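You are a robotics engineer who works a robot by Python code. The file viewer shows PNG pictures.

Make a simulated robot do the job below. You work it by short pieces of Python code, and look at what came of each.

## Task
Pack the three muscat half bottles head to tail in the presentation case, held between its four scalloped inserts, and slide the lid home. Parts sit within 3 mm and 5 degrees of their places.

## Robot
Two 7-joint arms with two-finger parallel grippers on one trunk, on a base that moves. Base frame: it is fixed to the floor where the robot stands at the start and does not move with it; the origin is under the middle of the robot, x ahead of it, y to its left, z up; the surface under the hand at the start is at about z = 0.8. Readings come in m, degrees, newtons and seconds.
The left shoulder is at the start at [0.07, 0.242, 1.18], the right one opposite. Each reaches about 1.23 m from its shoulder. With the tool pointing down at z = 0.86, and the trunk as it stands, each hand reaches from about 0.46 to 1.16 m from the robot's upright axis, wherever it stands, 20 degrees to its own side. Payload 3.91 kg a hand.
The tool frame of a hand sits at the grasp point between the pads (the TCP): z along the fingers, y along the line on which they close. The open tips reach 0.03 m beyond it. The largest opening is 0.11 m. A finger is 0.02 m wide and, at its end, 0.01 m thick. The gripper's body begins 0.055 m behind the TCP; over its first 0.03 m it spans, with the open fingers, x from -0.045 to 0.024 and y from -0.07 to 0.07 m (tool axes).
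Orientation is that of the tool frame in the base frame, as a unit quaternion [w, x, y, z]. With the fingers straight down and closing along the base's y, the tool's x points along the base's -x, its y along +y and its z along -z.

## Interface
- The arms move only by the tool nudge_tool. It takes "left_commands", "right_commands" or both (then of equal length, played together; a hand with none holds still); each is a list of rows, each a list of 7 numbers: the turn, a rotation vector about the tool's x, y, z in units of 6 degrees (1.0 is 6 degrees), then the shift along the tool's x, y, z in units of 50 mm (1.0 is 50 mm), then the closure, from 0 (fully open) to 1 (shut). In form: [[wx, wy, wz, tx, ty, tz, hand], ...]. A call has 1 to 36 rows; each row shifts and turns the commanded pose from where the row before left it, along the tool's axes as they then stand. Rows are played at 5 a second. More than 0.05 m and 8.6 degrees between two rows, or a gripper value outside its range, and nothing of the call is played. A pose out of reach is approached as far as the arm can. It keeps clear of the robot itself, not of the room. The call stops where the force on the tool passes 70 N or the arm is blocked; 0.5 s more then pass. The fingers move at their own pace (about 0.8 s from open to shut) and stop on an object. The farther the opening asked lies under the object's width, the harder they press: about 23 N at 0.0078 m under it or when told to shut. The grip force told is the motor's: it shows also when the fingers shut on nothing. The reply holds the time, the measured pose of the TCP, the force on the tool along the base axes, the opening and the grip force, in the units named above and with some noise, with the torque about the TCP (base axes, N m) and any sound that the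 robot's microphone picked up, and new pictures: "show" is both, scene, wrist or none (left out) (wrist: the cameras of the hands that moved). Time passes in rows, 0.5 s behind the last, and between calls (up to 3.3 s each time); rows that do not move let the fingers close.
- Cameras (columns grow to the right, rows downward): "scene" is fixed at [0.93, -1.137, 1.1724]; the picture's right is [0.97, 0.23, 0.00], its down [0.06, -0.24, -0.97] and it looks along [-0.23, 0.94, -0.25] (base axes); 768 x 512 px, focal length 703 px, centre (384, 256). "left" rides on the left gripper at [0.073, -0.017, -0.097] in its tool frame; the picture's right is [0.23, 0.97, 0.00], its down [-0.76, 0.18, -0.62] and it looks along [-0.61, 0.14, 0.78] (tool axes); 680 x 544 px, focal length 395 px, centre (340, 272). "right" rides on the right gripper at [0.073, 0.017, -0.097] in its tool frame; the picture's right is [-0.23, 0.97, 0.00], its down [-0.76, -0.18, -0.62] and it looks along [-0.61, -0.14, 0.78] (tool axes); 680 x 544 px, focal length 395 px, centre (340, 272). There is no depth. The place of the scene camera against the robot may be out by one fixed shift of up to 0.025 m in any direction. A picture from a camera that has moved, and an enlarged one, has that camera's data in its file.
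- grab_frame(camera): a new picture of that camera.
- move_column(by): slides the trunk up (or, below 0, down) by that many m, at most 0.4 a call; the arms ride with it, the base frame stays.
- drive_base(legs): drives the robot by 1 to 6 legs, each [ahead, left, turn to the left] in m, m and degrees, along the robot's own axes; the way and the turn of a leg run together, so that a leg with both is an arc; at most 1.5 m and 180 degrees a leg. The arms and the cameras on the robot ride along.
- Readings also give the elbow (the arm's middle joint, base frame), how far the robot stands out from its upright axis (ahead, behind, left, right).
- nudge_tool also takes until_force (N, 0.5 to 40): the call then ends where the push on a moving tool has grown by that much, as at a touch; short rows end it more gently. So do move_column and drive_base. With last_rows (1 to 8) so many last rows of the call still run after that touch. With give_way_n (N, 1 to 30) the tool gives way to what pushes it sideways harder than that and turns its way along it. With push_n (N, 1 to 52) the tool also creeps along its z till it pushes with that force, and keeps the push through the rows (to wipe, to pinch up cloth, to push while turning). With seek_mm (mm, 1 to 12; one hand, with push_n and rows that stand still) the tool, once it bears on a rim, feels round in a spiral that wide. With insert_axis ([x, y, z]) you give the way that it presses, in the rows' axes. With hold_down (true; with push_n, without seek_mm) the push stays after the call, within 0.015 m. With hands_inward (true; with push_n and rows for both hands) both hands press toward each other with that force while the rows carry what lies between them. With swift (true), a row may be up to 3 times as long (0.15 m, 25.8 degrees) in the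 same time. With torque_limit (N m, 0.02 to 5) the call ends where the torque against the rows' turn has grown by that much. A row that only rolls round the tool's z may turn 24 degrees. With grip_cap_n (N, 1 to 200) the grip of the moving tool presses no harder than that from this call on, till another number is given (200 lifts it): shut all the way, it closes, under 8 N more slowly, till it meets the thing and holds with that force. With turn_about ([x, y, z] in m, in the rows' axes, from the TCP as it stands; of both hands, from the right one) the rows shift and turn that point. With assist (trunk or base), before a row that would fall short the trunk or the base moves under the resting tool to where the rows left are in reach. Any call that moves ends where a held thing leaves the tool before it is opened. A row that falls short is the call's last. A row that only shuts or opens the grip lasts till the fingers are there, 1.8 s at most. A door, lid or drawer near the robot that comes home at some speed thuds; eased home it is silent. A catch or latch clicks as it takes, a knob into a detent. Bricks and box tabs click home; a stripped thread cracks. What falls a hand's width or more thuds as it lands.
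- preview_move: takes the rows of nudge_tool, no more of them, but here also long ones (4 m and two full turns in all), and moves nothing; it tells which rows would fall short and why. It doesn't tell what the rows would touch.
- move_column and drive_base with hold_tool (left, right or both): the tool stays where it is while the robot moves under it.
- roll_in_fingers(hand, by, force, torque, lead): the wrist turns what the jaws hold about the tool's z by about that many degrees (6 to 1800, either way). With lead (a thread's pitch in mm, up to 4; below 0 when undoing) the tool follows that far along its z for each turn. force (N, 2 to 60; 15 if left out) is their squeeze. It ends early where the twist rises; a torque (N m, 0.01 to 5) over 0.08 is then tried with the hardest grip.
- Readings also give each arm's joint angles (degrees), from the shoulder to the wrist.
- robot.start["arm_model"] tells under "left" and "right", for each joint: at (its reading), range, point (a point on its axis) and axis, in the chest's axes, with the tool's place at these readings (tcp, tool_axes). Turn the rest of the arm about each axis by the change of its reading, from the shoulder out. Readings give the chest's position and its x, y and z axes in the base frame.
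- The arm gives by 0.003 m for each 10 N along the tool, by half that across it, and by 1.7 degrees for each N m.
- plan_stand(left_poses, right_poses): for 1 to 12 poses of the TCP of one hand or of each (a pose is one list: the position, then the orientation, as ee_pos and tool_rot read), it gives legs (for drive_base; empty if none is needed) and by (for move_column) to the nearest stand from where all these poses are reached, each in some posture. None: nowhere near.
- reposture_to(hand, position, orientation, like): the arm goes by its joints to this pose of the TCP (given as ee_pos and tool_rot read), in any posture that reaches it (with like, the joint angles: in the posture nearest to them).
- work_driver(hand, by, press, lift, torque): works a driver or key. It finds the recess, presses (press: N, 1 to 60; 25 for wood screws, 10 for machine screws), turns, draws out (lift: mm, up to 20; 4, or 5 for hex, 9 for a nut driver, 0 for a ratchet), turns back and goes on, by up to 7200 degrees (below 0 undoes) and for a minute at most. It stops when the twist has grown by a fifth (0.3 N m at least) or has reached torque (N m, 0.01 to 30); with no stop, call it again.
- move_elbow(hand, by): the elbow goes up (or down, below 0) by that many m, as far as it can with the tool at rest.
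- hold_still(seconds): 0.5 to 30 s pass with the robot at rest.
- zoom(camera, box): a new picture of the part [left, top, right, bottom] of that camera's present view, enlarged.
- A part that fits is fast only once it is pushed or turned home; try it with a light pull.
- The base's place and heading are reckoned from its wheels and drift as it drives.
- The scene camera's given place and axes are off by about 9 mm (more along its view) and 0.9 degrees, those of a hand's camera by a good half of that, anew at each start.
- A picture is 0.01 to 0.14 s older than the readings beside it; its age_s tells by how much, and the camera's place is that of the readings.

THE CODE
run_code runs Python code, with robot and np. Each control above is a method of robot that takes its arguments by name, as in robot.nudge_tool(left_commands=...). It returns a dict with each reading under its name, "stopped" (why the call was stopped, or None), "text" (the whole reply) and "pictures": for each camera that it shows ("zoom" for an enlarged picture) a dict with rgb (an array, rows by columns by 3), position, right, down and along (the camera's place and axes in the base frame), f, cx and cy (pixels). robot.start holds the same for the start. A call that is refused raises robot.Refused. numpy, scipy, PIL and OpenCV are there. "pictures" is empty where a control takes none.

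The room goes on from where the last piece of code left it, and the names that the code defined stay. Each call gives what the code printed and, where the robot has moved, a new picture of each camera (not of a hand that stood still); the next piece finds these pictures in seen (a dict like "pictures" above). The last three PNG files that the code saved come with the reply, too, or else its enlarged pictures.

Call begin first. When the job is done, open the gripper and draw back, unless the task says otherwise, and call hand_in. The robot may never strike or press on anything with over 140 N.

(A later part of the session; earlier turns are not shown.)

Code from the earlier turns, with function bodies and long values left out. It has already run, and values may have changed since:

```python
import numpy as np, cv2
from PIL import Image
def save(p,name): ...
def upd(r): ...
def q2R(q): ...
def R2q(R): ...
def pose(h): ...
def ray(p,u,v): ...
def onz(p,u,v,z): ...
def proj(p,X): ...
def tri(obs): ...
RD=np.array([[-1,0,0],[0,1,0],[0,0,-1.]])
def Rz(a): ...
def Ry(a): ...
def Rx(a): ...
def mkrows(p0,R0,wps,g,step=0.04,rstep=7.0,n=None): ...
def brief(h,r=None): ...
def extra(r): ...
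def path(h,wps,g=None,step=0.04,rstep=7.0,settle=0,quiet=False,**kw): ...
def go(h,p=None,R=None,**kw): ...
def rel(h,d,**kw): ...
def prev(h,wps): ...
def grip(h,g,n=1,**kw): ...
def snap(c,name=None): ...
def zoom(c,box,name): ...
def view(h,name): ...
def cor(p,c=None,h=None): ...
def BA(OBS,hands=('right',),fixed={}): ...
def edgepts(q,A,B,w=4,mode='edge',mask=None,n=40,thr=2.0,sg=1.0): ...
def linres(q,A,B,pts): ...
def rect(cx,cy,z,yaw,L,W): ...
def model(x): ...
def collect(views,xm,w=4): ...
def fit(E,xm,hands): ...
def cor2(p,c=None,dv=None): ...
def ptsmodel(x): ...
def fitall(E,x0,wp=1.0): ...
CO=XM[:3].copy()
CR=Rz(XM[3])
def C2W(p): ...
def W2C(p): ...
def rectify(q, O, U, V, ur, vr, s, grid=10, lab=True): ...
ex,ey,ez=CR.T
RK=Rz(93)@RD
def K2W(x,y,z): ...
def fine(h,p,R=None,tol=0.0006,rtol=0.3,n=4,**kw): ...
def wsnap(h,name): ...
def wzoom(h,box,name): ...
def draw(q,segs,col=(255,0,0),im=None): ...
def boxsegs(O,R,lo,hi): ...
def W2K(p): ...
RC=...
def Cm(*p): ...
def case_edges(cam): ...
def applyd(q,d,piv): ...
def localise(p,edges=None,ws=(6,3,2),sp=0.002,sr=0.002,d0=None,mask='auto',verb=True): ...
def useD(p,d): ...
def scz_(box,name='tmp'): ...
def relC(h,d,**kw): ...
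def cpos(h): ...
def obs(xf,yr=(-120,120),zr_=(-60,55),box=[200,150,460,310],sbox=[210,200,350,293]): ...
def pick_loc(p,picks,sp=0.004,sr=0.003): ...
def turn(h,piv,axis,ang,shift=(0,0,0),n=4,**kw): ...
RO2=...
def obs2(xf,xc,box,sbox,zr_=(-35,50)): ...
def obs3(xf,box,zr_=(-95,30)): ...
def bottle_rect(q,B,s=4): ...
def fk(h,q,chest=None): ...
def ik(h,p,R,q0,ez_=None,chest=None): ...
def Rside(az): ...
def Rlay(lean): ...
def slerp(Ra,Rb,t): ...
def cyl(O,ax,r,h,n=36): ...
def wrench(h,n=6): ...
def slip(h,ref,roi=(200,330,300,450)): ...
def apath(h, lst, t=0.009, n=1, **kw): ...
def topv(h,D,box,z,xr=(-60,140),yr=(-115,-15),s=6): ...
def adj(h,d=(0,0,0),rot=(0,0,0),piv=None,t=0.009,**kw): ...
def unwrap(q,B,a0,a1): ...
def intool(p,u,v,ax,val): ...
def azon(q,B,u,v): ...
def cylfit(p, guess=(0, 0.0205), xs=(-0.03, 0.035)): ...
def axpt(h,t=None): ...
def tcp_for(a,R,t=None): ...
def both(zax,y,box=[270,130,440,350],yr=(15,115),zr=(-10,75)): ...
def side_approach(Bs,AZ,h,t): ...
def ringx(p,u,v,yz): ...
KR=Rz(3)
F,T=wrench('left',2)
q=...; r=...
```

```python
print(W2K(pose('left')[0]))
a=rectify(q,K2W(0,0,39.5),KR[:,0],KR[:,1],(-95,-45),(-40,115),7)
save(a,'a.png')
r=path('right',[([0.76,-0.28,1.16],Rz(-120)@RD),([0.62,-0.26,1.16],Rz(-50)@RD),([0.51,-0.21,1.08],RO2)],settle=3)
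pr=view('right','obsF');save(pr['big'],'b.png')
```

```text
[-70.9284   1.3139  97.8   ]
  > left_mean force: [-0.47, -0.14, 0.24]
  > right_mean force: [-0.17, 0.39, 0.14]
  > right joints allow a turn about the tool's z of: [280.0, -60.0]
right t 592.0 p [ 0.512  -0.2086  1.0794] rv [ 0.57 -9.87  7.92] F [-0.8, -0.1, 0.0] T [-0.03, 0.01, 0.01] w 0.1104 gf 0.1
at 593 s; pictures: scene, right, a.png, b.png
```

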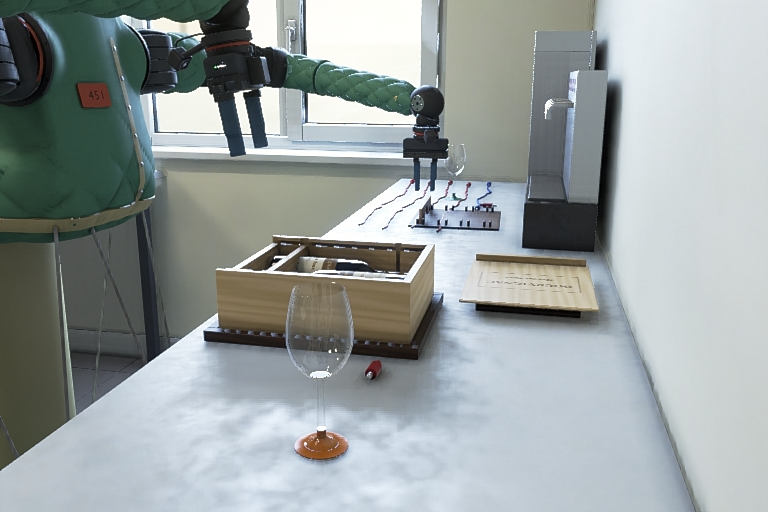

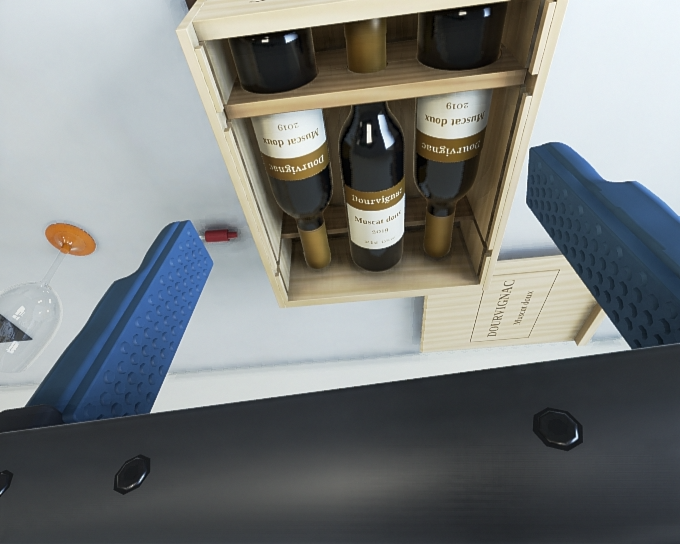

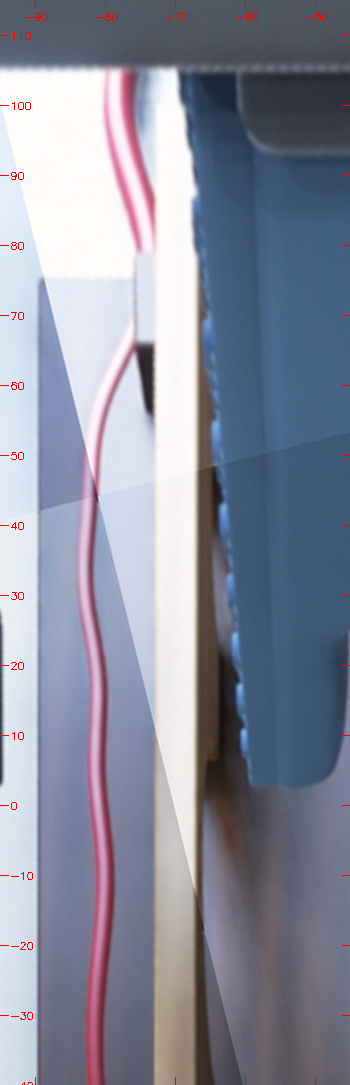

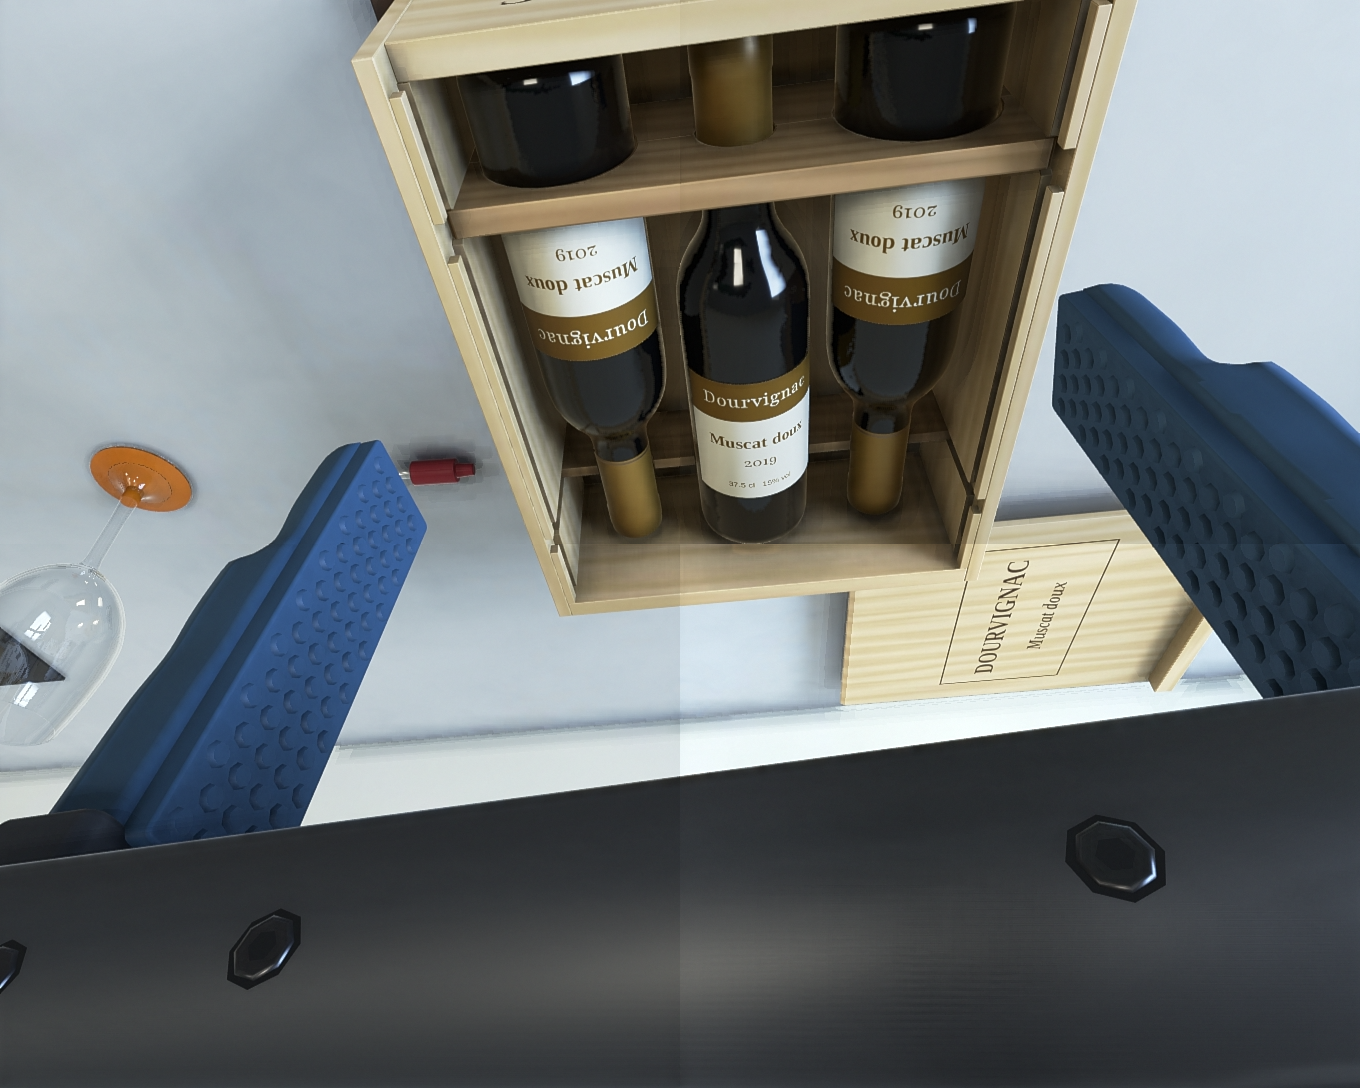

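```python
d0=pick_loc(pr['big'],[(np.array([352,62]),Cm(-135.3,-111.3,0)),(np.array([560,617]),Cm(135.3,-111.3,0)),(np.array([978,580]),Cm(135.3,111.3,0))])
q=localise(pr['big'],ws=(4,3,2),d0=d0,sp=0.004,sr=0.003)
DR=q['d']
im=draw(q,boxsegs(CO,CR,(-135.3,-111.3,-90),(135.3,111.3,0))+boxsegs(CO,CR,(-124.7,-100.7,-90.5),(124.7,100.7,0)))
im=draw(q,boxsegs(CO,CR,(-83.5,-104,-51.5),(-73.5,104,-12.5))+boxsegs(CO,CR,(74.8,-104.7,-51.5),(81.8,104.7,0)),(0,255,0),im)
save(cv2.resize(im[:660,300:1180],None,fx=1.6,fy=1.6,interpolation=cv2.INTER_CUBIC),'a.png')
r=go('left',K2W(-70,-1.0,60),RK,step=0.006,until_force=4,settle=3)
print(W2K(pose('left')[0]))
pl=view('left','rk_i1b');q=cor(pl['big'])
im=draw(q,boxsegs(K2W(-70,-1.7,0),KR,(-3,-103.6,0.5),(3,103.6,39.5)))
save(im[:760,350:1100],'b.png')
s=scz_([390,160,470,230]);save(s,'c.png')
```

```text
[-0.1 -0.   0.3 -0.2 -0.2  0.2 -0.3 -0.4 -0.1  0.1  0.1  0. ] [-0.0012 -0.0014 -0.0004  0.0002  0.0004  0.0001]
loc 14 edges med 0.3948263796660988 d [-0.7 -1.4  0.2] [0.01 0.12 0.06]
  > left_mean force: [0.1, -0.29, -0.04]
  > right_mean force: [-0.23, 0.0, -0.01]
  > left joints allow a turn about the tool's z of: [110.0, -230.0]
left t 594.8 p [0.6304 0.6128 0.8631] rv [ 0.39  0.   93.32] F [0.6, 0.3, 0.5] T [-0.03, 0.0, -0.03] w 0.0277 gf 0.0 
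[-69.8814  -3.5476  58.1   ]
at 595 s; pictures: scene, left, a.png, b.png, c.png
```

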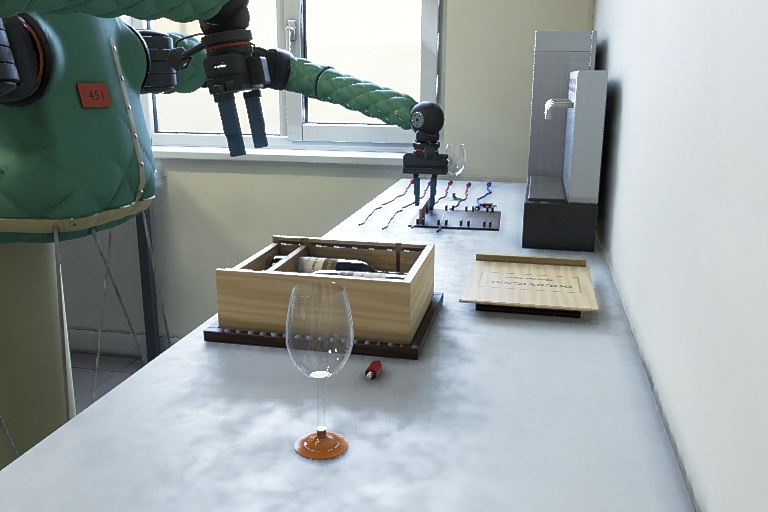

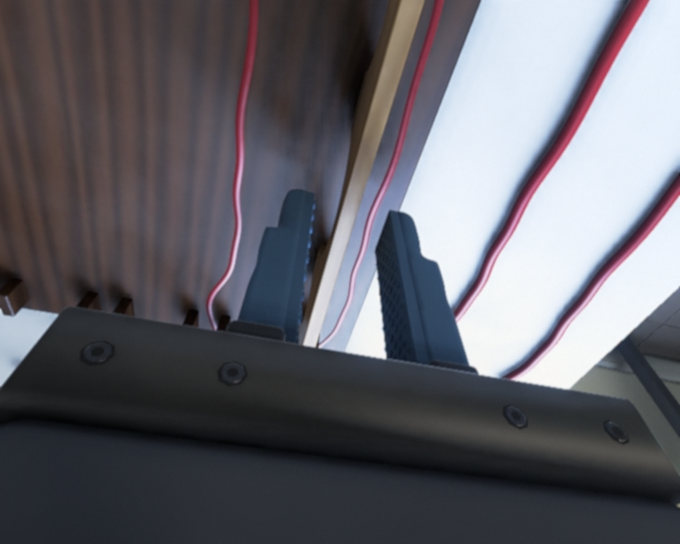

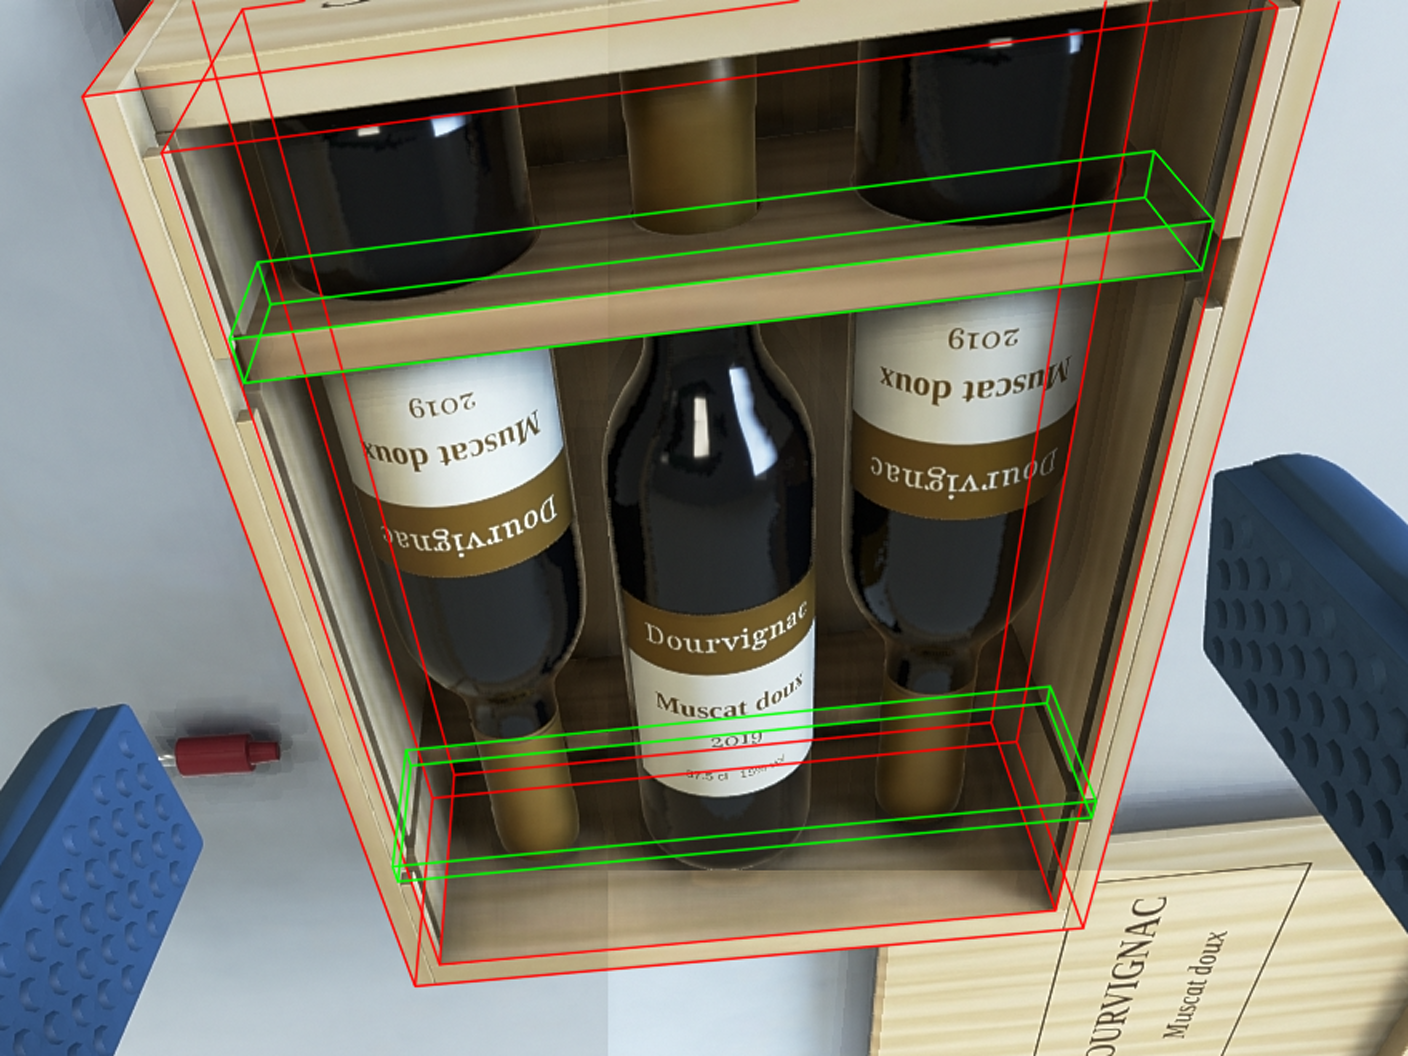

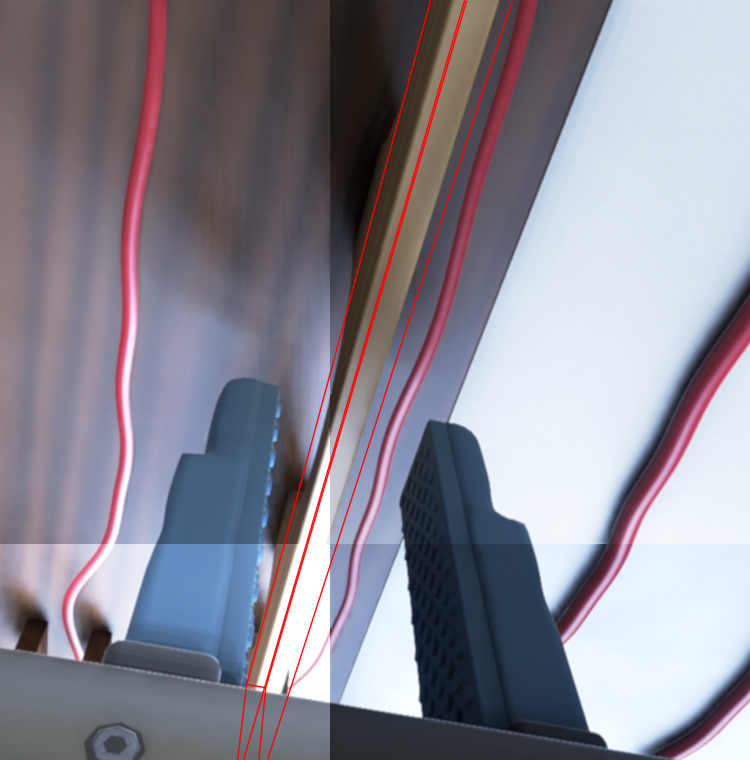

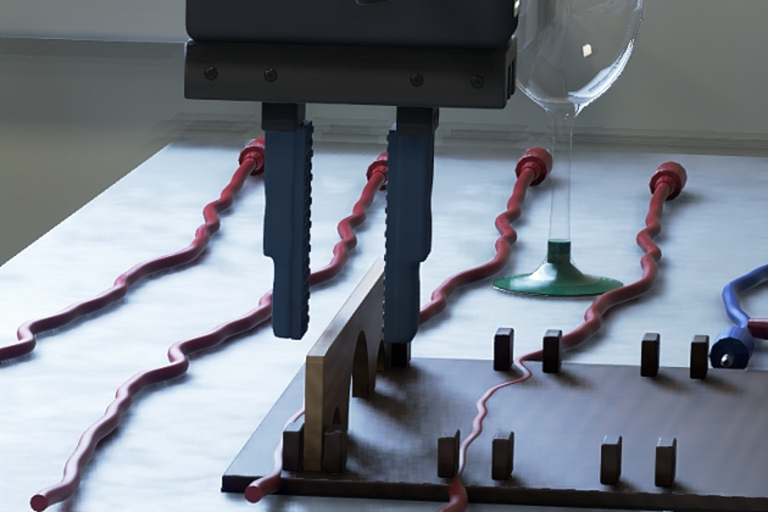

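```python
r=rel('left',KR@np.array([0.0015,0.001,0.001]),settle=2)
print(W2K(pose('left')[0]))
grip('left',0.88,n=3)
grip('left',1.0,n=5)
print(W2K(pose('left')[0]))
s=scz_([390,160,470,230]);save(s,'a.png')
r=rel('left',[0,0,0.03],step=0.004,until_force=5)
s=scz_([390,150,470,230]);save(s,'b.png')
```

```text
> left_mean force: [-0.05, -0.26, -0.03]
  > right_mean force: [-0.07, 0.24, -0.11]
  > left joints allow a turn about the tool's z of: [100.0, -230.0]
left t 596.0 p [0.6314 0.6155 0.8635] rv [ 0.26  0.13 93.32] F [0.6, -0.1, 0.5] T [0.0, 0.0, -0.01] w 0.0277 gf 0.1 
[-68.7415  -0.9036  58.5   ]
  > left_mean force: [-0.1, 0.04, 0.04]
  > right_mean force: [0.12, -0.23, -0.12]
  > left joints allow a turn about the tool's z of: [100.0, -230.0]
left t 597.0 p [0.6316 0.6147 0.8649] rv [ 0.26  0.13 93.32] F [0.1, 0.8, 0.2] T [-0.03, -0.03, 0.02] w 0.0134 gf 0.0 
  > left_mean force: [-0.05, 0.13, 0.34]
  > right_mean force: [-0.03, 0.1, -0.14]
  > left joints allow a turn about the tool's z of: [100.0, -230.0]
left t 598.4 p [0.6318 0.6144 0.865 ] rv [ 0.26  0.26 93.24] F [0.4, 0.1, -0.2] T [-0.03, 0.01, 0.0] w 0.0054 gf 23.0 
[-68.3996  -2.023   60.    ]
  > left joints allow a turn about the tool's z of: [100.0, -230.0]
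left t 600.4 p [0.6341 0.6142 0.8949] rv [ 0.26  0.26 93.32] F [0.1, -0.4, -0.9] T [0.0, 0.02, -0.03] w 0.0054 gf 22.8
at 600 s; pictures: scene, left, a.png, b.png
```

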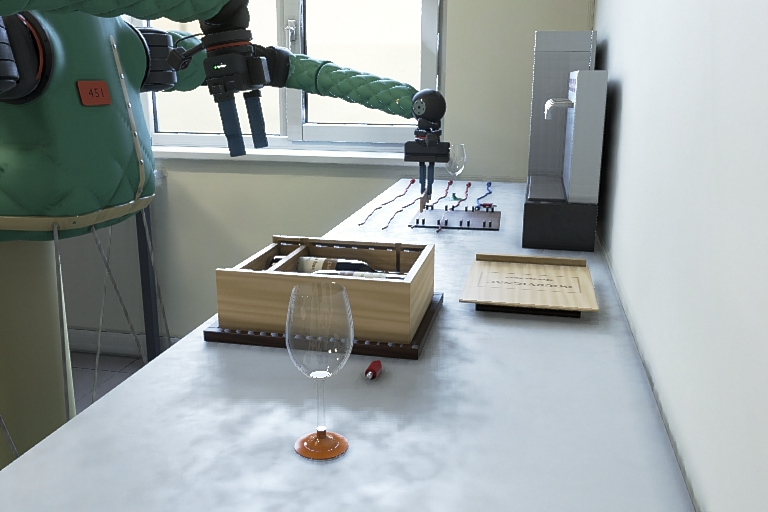

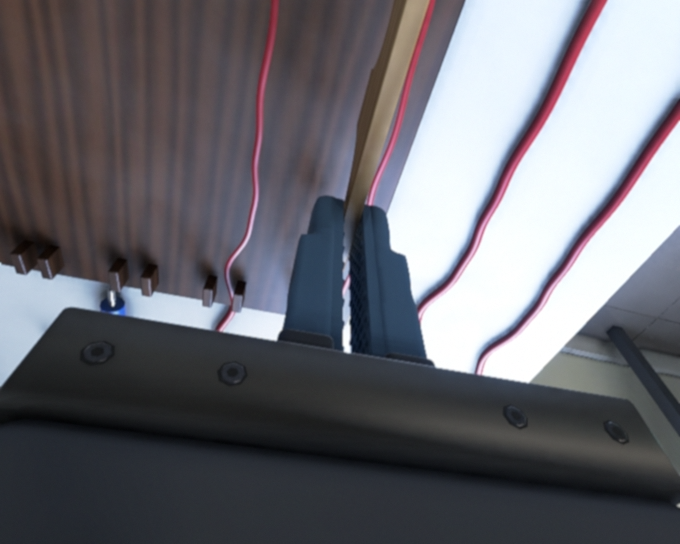

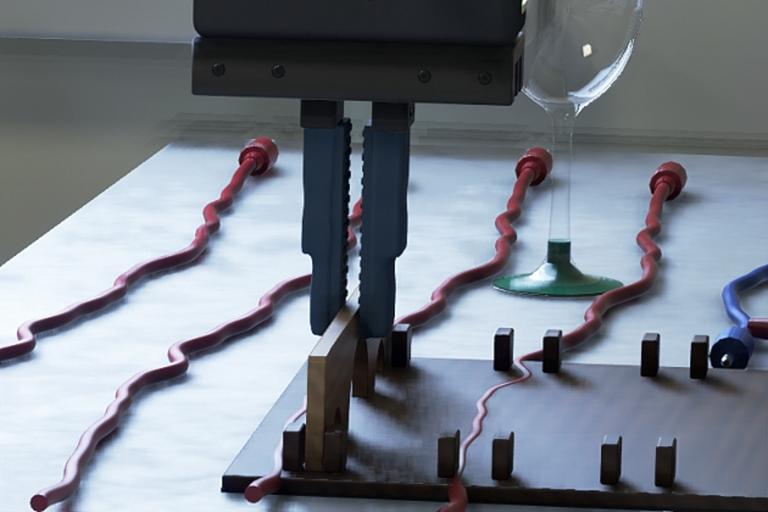

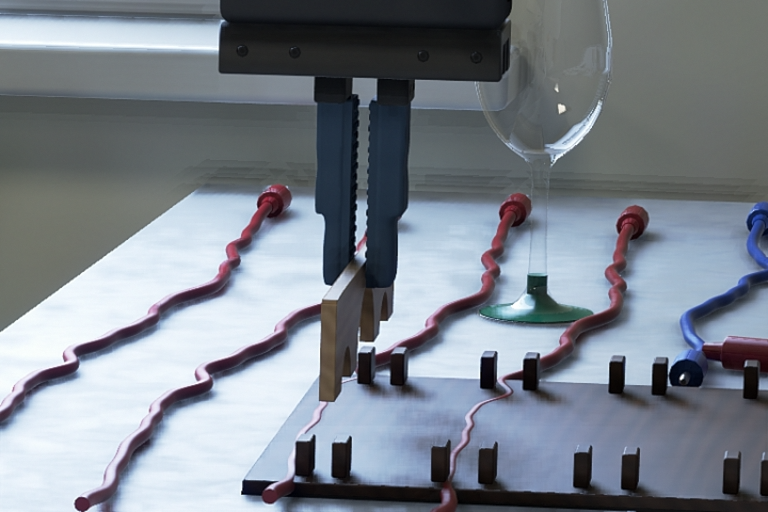

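```python
r=rel('left',[0,0,0.12],step=0.015)
prev('left',[([0.68,0.25,1.015],RC),(Cm(78.3,0,115),RC),(Cm(78.3,0,5),RC)])
r=path('left',[([0.68,0.25,1.015],RC),(Cm(78.3,0,115),RC)],step=0.022)
r=go('left',Cm(78.3,0,71),RC,step=0.008,until_force=3,settle=3)
print(cpos('left'))
obs2(75.3,78.3,[265,200,525,330],[330,200,470,293])
```

```text
> left joints allow a turn about the tool's z of: [100.0, -230.0]
left t 602.4 p [0.6329 0.6142 1.0146] rv [ 0.39  0.13 93.32] F [0.1, 0.2, -0.1] T [0.01, 0.01, 0.0] w 0.0054 gf 22.8 
every row is in reach
  > left joints allow a turn about the tool's z of: [160.0, -180.0]
  > left joints allow a turn about the tool's z of: [160.0, -180.0]
left t 611.6 p [ 0.7046 -0.1894  1.0173] rv [-0.13 -0.38 90.81] F [-0.2, 0.2, 0.1] T [-0.02, -0.05, 0.03] w 0.0054 gf 23.1 
  > left_mean force: [-0.31, -0.11, -0.17]
  > right_mean force: [0.12, -0.24, 0.18]
  > left joints allow a turn about the tool's z of: [160.0, -180.0]
left t 614.2 p [ 0.7093 -0.1893  0.969 ] rv [-0.38  0.   90.89] F [-0.5, 0.6, -0.3] T [-0.02, 0.01, 0.02] w 0.0054 gf 23.4 
[77.9 -0.4 69.7]
at 614 s; pictures: scene, left, a.png
```

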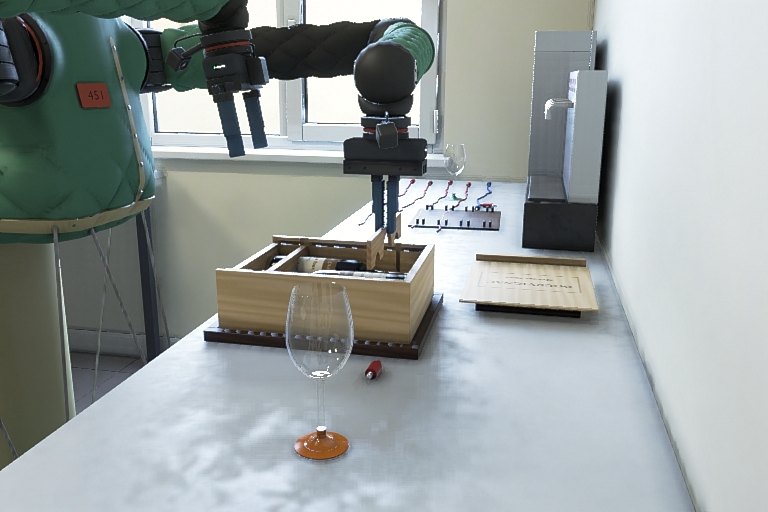

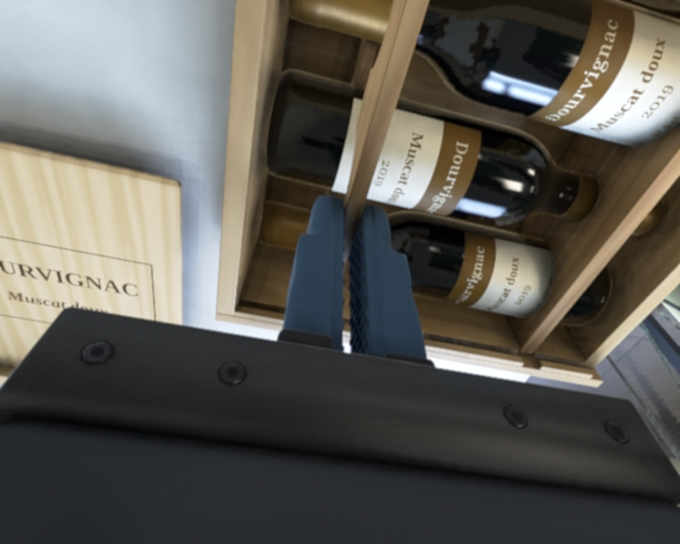

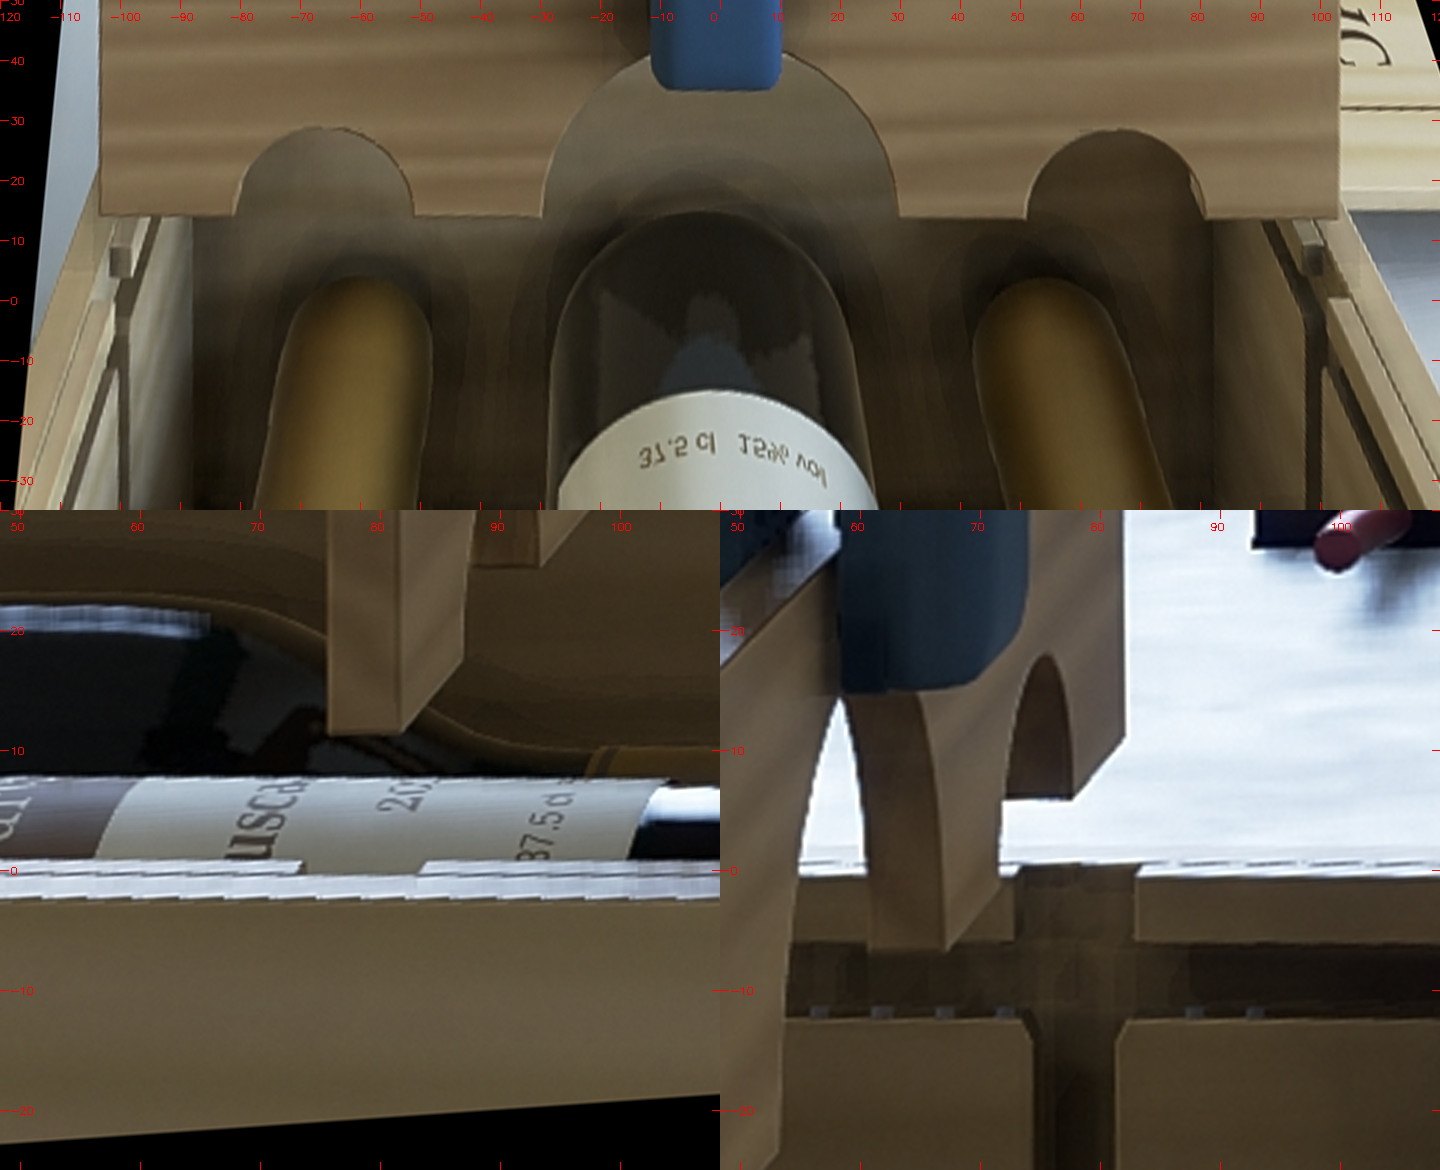

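```python
p0=pose('left')[0]
r=adj('left',d=(-0.6,0,-8.5),rot=(0,0,0.15),piv=p0,step=0.002,until_force=2.5,settle=3)
print(cpos('left'))
obs2(75.3,78.3,[265,200,525,330],[330,200,470,293])
```

```text
> left_mean force: [0.05, -0.13, -0.18]
  > right_mean force: [-0.04, -0.03, 0.14]
  > left joints allow a turn about the tool's z of: [160.0, -180.0]
left t 616.4 p [ 0.7098 -0.1881  0.9602] rv [-0.38  0.   90.89] F [-0.2, 0.8, -0.3] T [0.0, 0.0, 0.04] w 0.0054 gf 23.0 
[78.4  0.8 60.9]
at 616 s; pictures: scene, left, a.png
```

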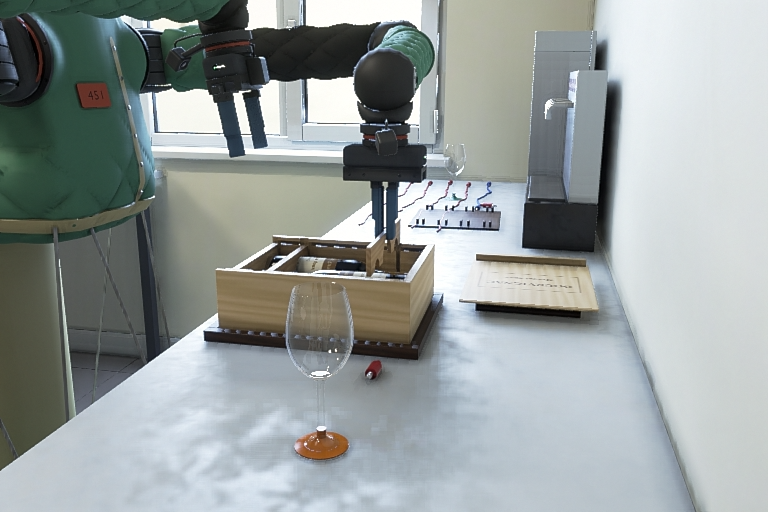

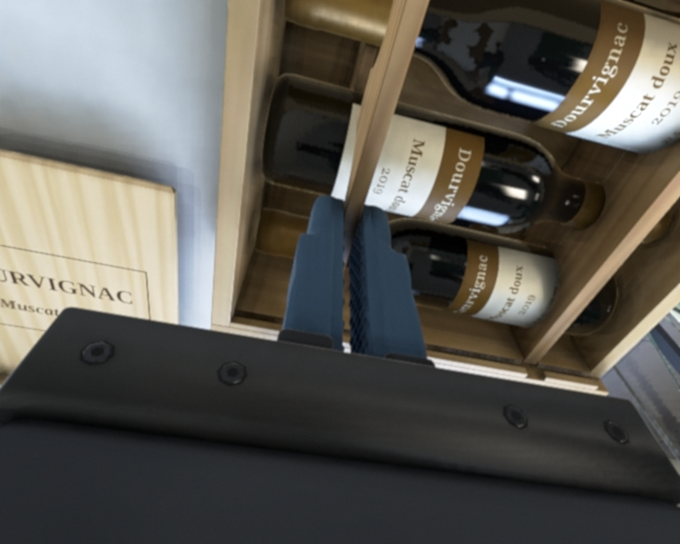

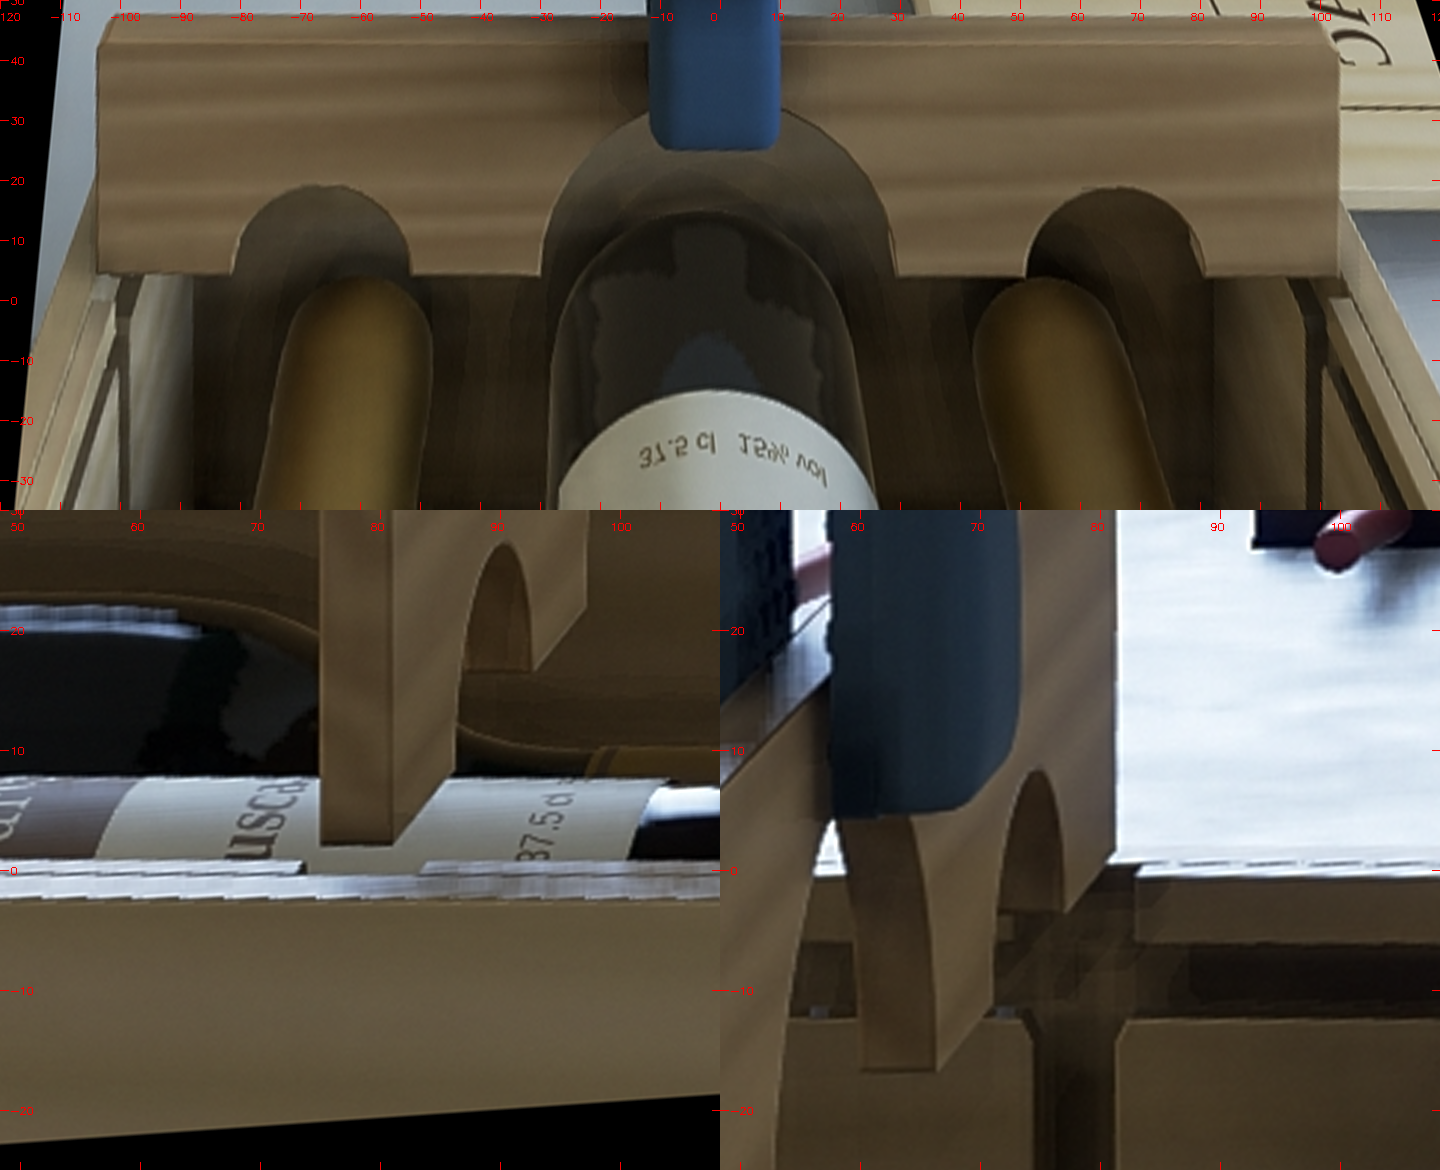

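```python
def ends(xf,zc=0,zr=(-14,14)):
    q0=useD(wsnap('right','t0'),DR);out=[]
    for yy in(-104,104):
        uv=proj(q0,Cm(xf,yy,zc));z=useD(wzoom('right',[uv[0]-35,uv[1]-28,uv[0]+35,uv[1]+28],'t1'),DR)
        out.append(rectify(z,Cm(xf,0,0),ey,ez,(yy-15,yy+15),(zc+zr[0],zc+zr[1]),24,grid=2,lab=True)[:,:720])
    save(np.hstack(out),'a.png')
ends(75.3)
```

```text
at 616 s; pictures: a.png
```

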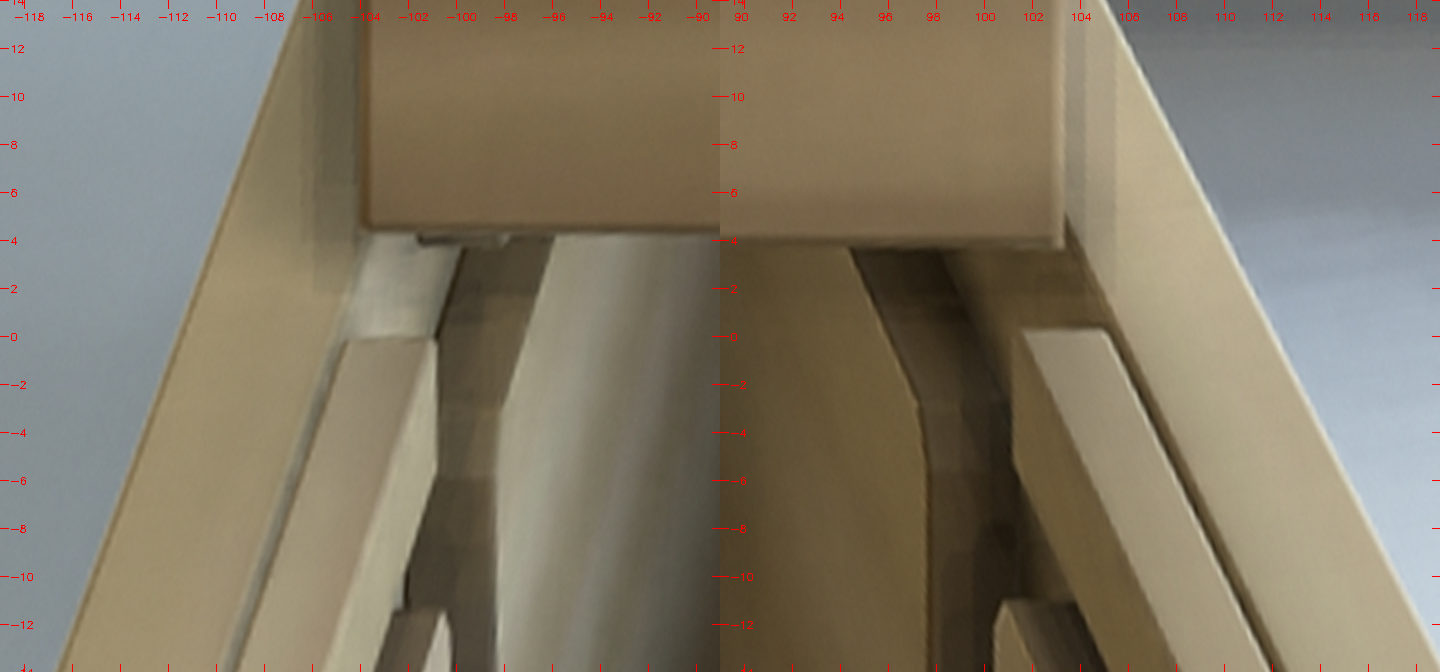

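```python
r=relC('left',[0.1,0.5,-0.3],settle=2)
ends(75.3);os_=Image.open('a.png').copy()
r=relC('left',[0,0,-7],step=0.0008,until_force=2,settle=3)
print(cpos('left'))
obs2(75.3,78.3,[265,200,525,330],[330,200,470,293])
os_.save('b.png')
```

```text
> left_mean force: [-0.14, 0.29, -0.08]
  > right_mean force: [-0.05, 0.09, -0.44]
  > left joints allow a turn about the tool's z of: [160.0, -180.0]
left t 617.1 p [ 0.7098 -0.1863  0.9594] rv [-0.38  0.   90.89] F [-0.5, -0.3, 0.0] T [0.0, 0.0, -0.01] w 0.0054 gf 23.0 
  > left joints allow a turn about the tool's z of: [160.0, -180.0]
  > stopped in row 10 (left hand): the force on the tool changed by as much as was asked; the commanded pose now lies on the row's line, as far along as the tool got
left t 619.6 p [ 0.7095 -0.1868  0.9535] rv [-0.51  0.   90.89] F [-0.2, -2.0, 1.1] T [-0.09, -0.02, -0.02] w 0.0054 gf 22.8 STOP:stopped in row 10 (left hand): the force on the tool changed by as much as was asked; the commanded pose now lies on the row's line, as far along as the tool got
[78.2  2.1 54.2]
at 620 s; pictures: scene, left, a.png, b.png
```

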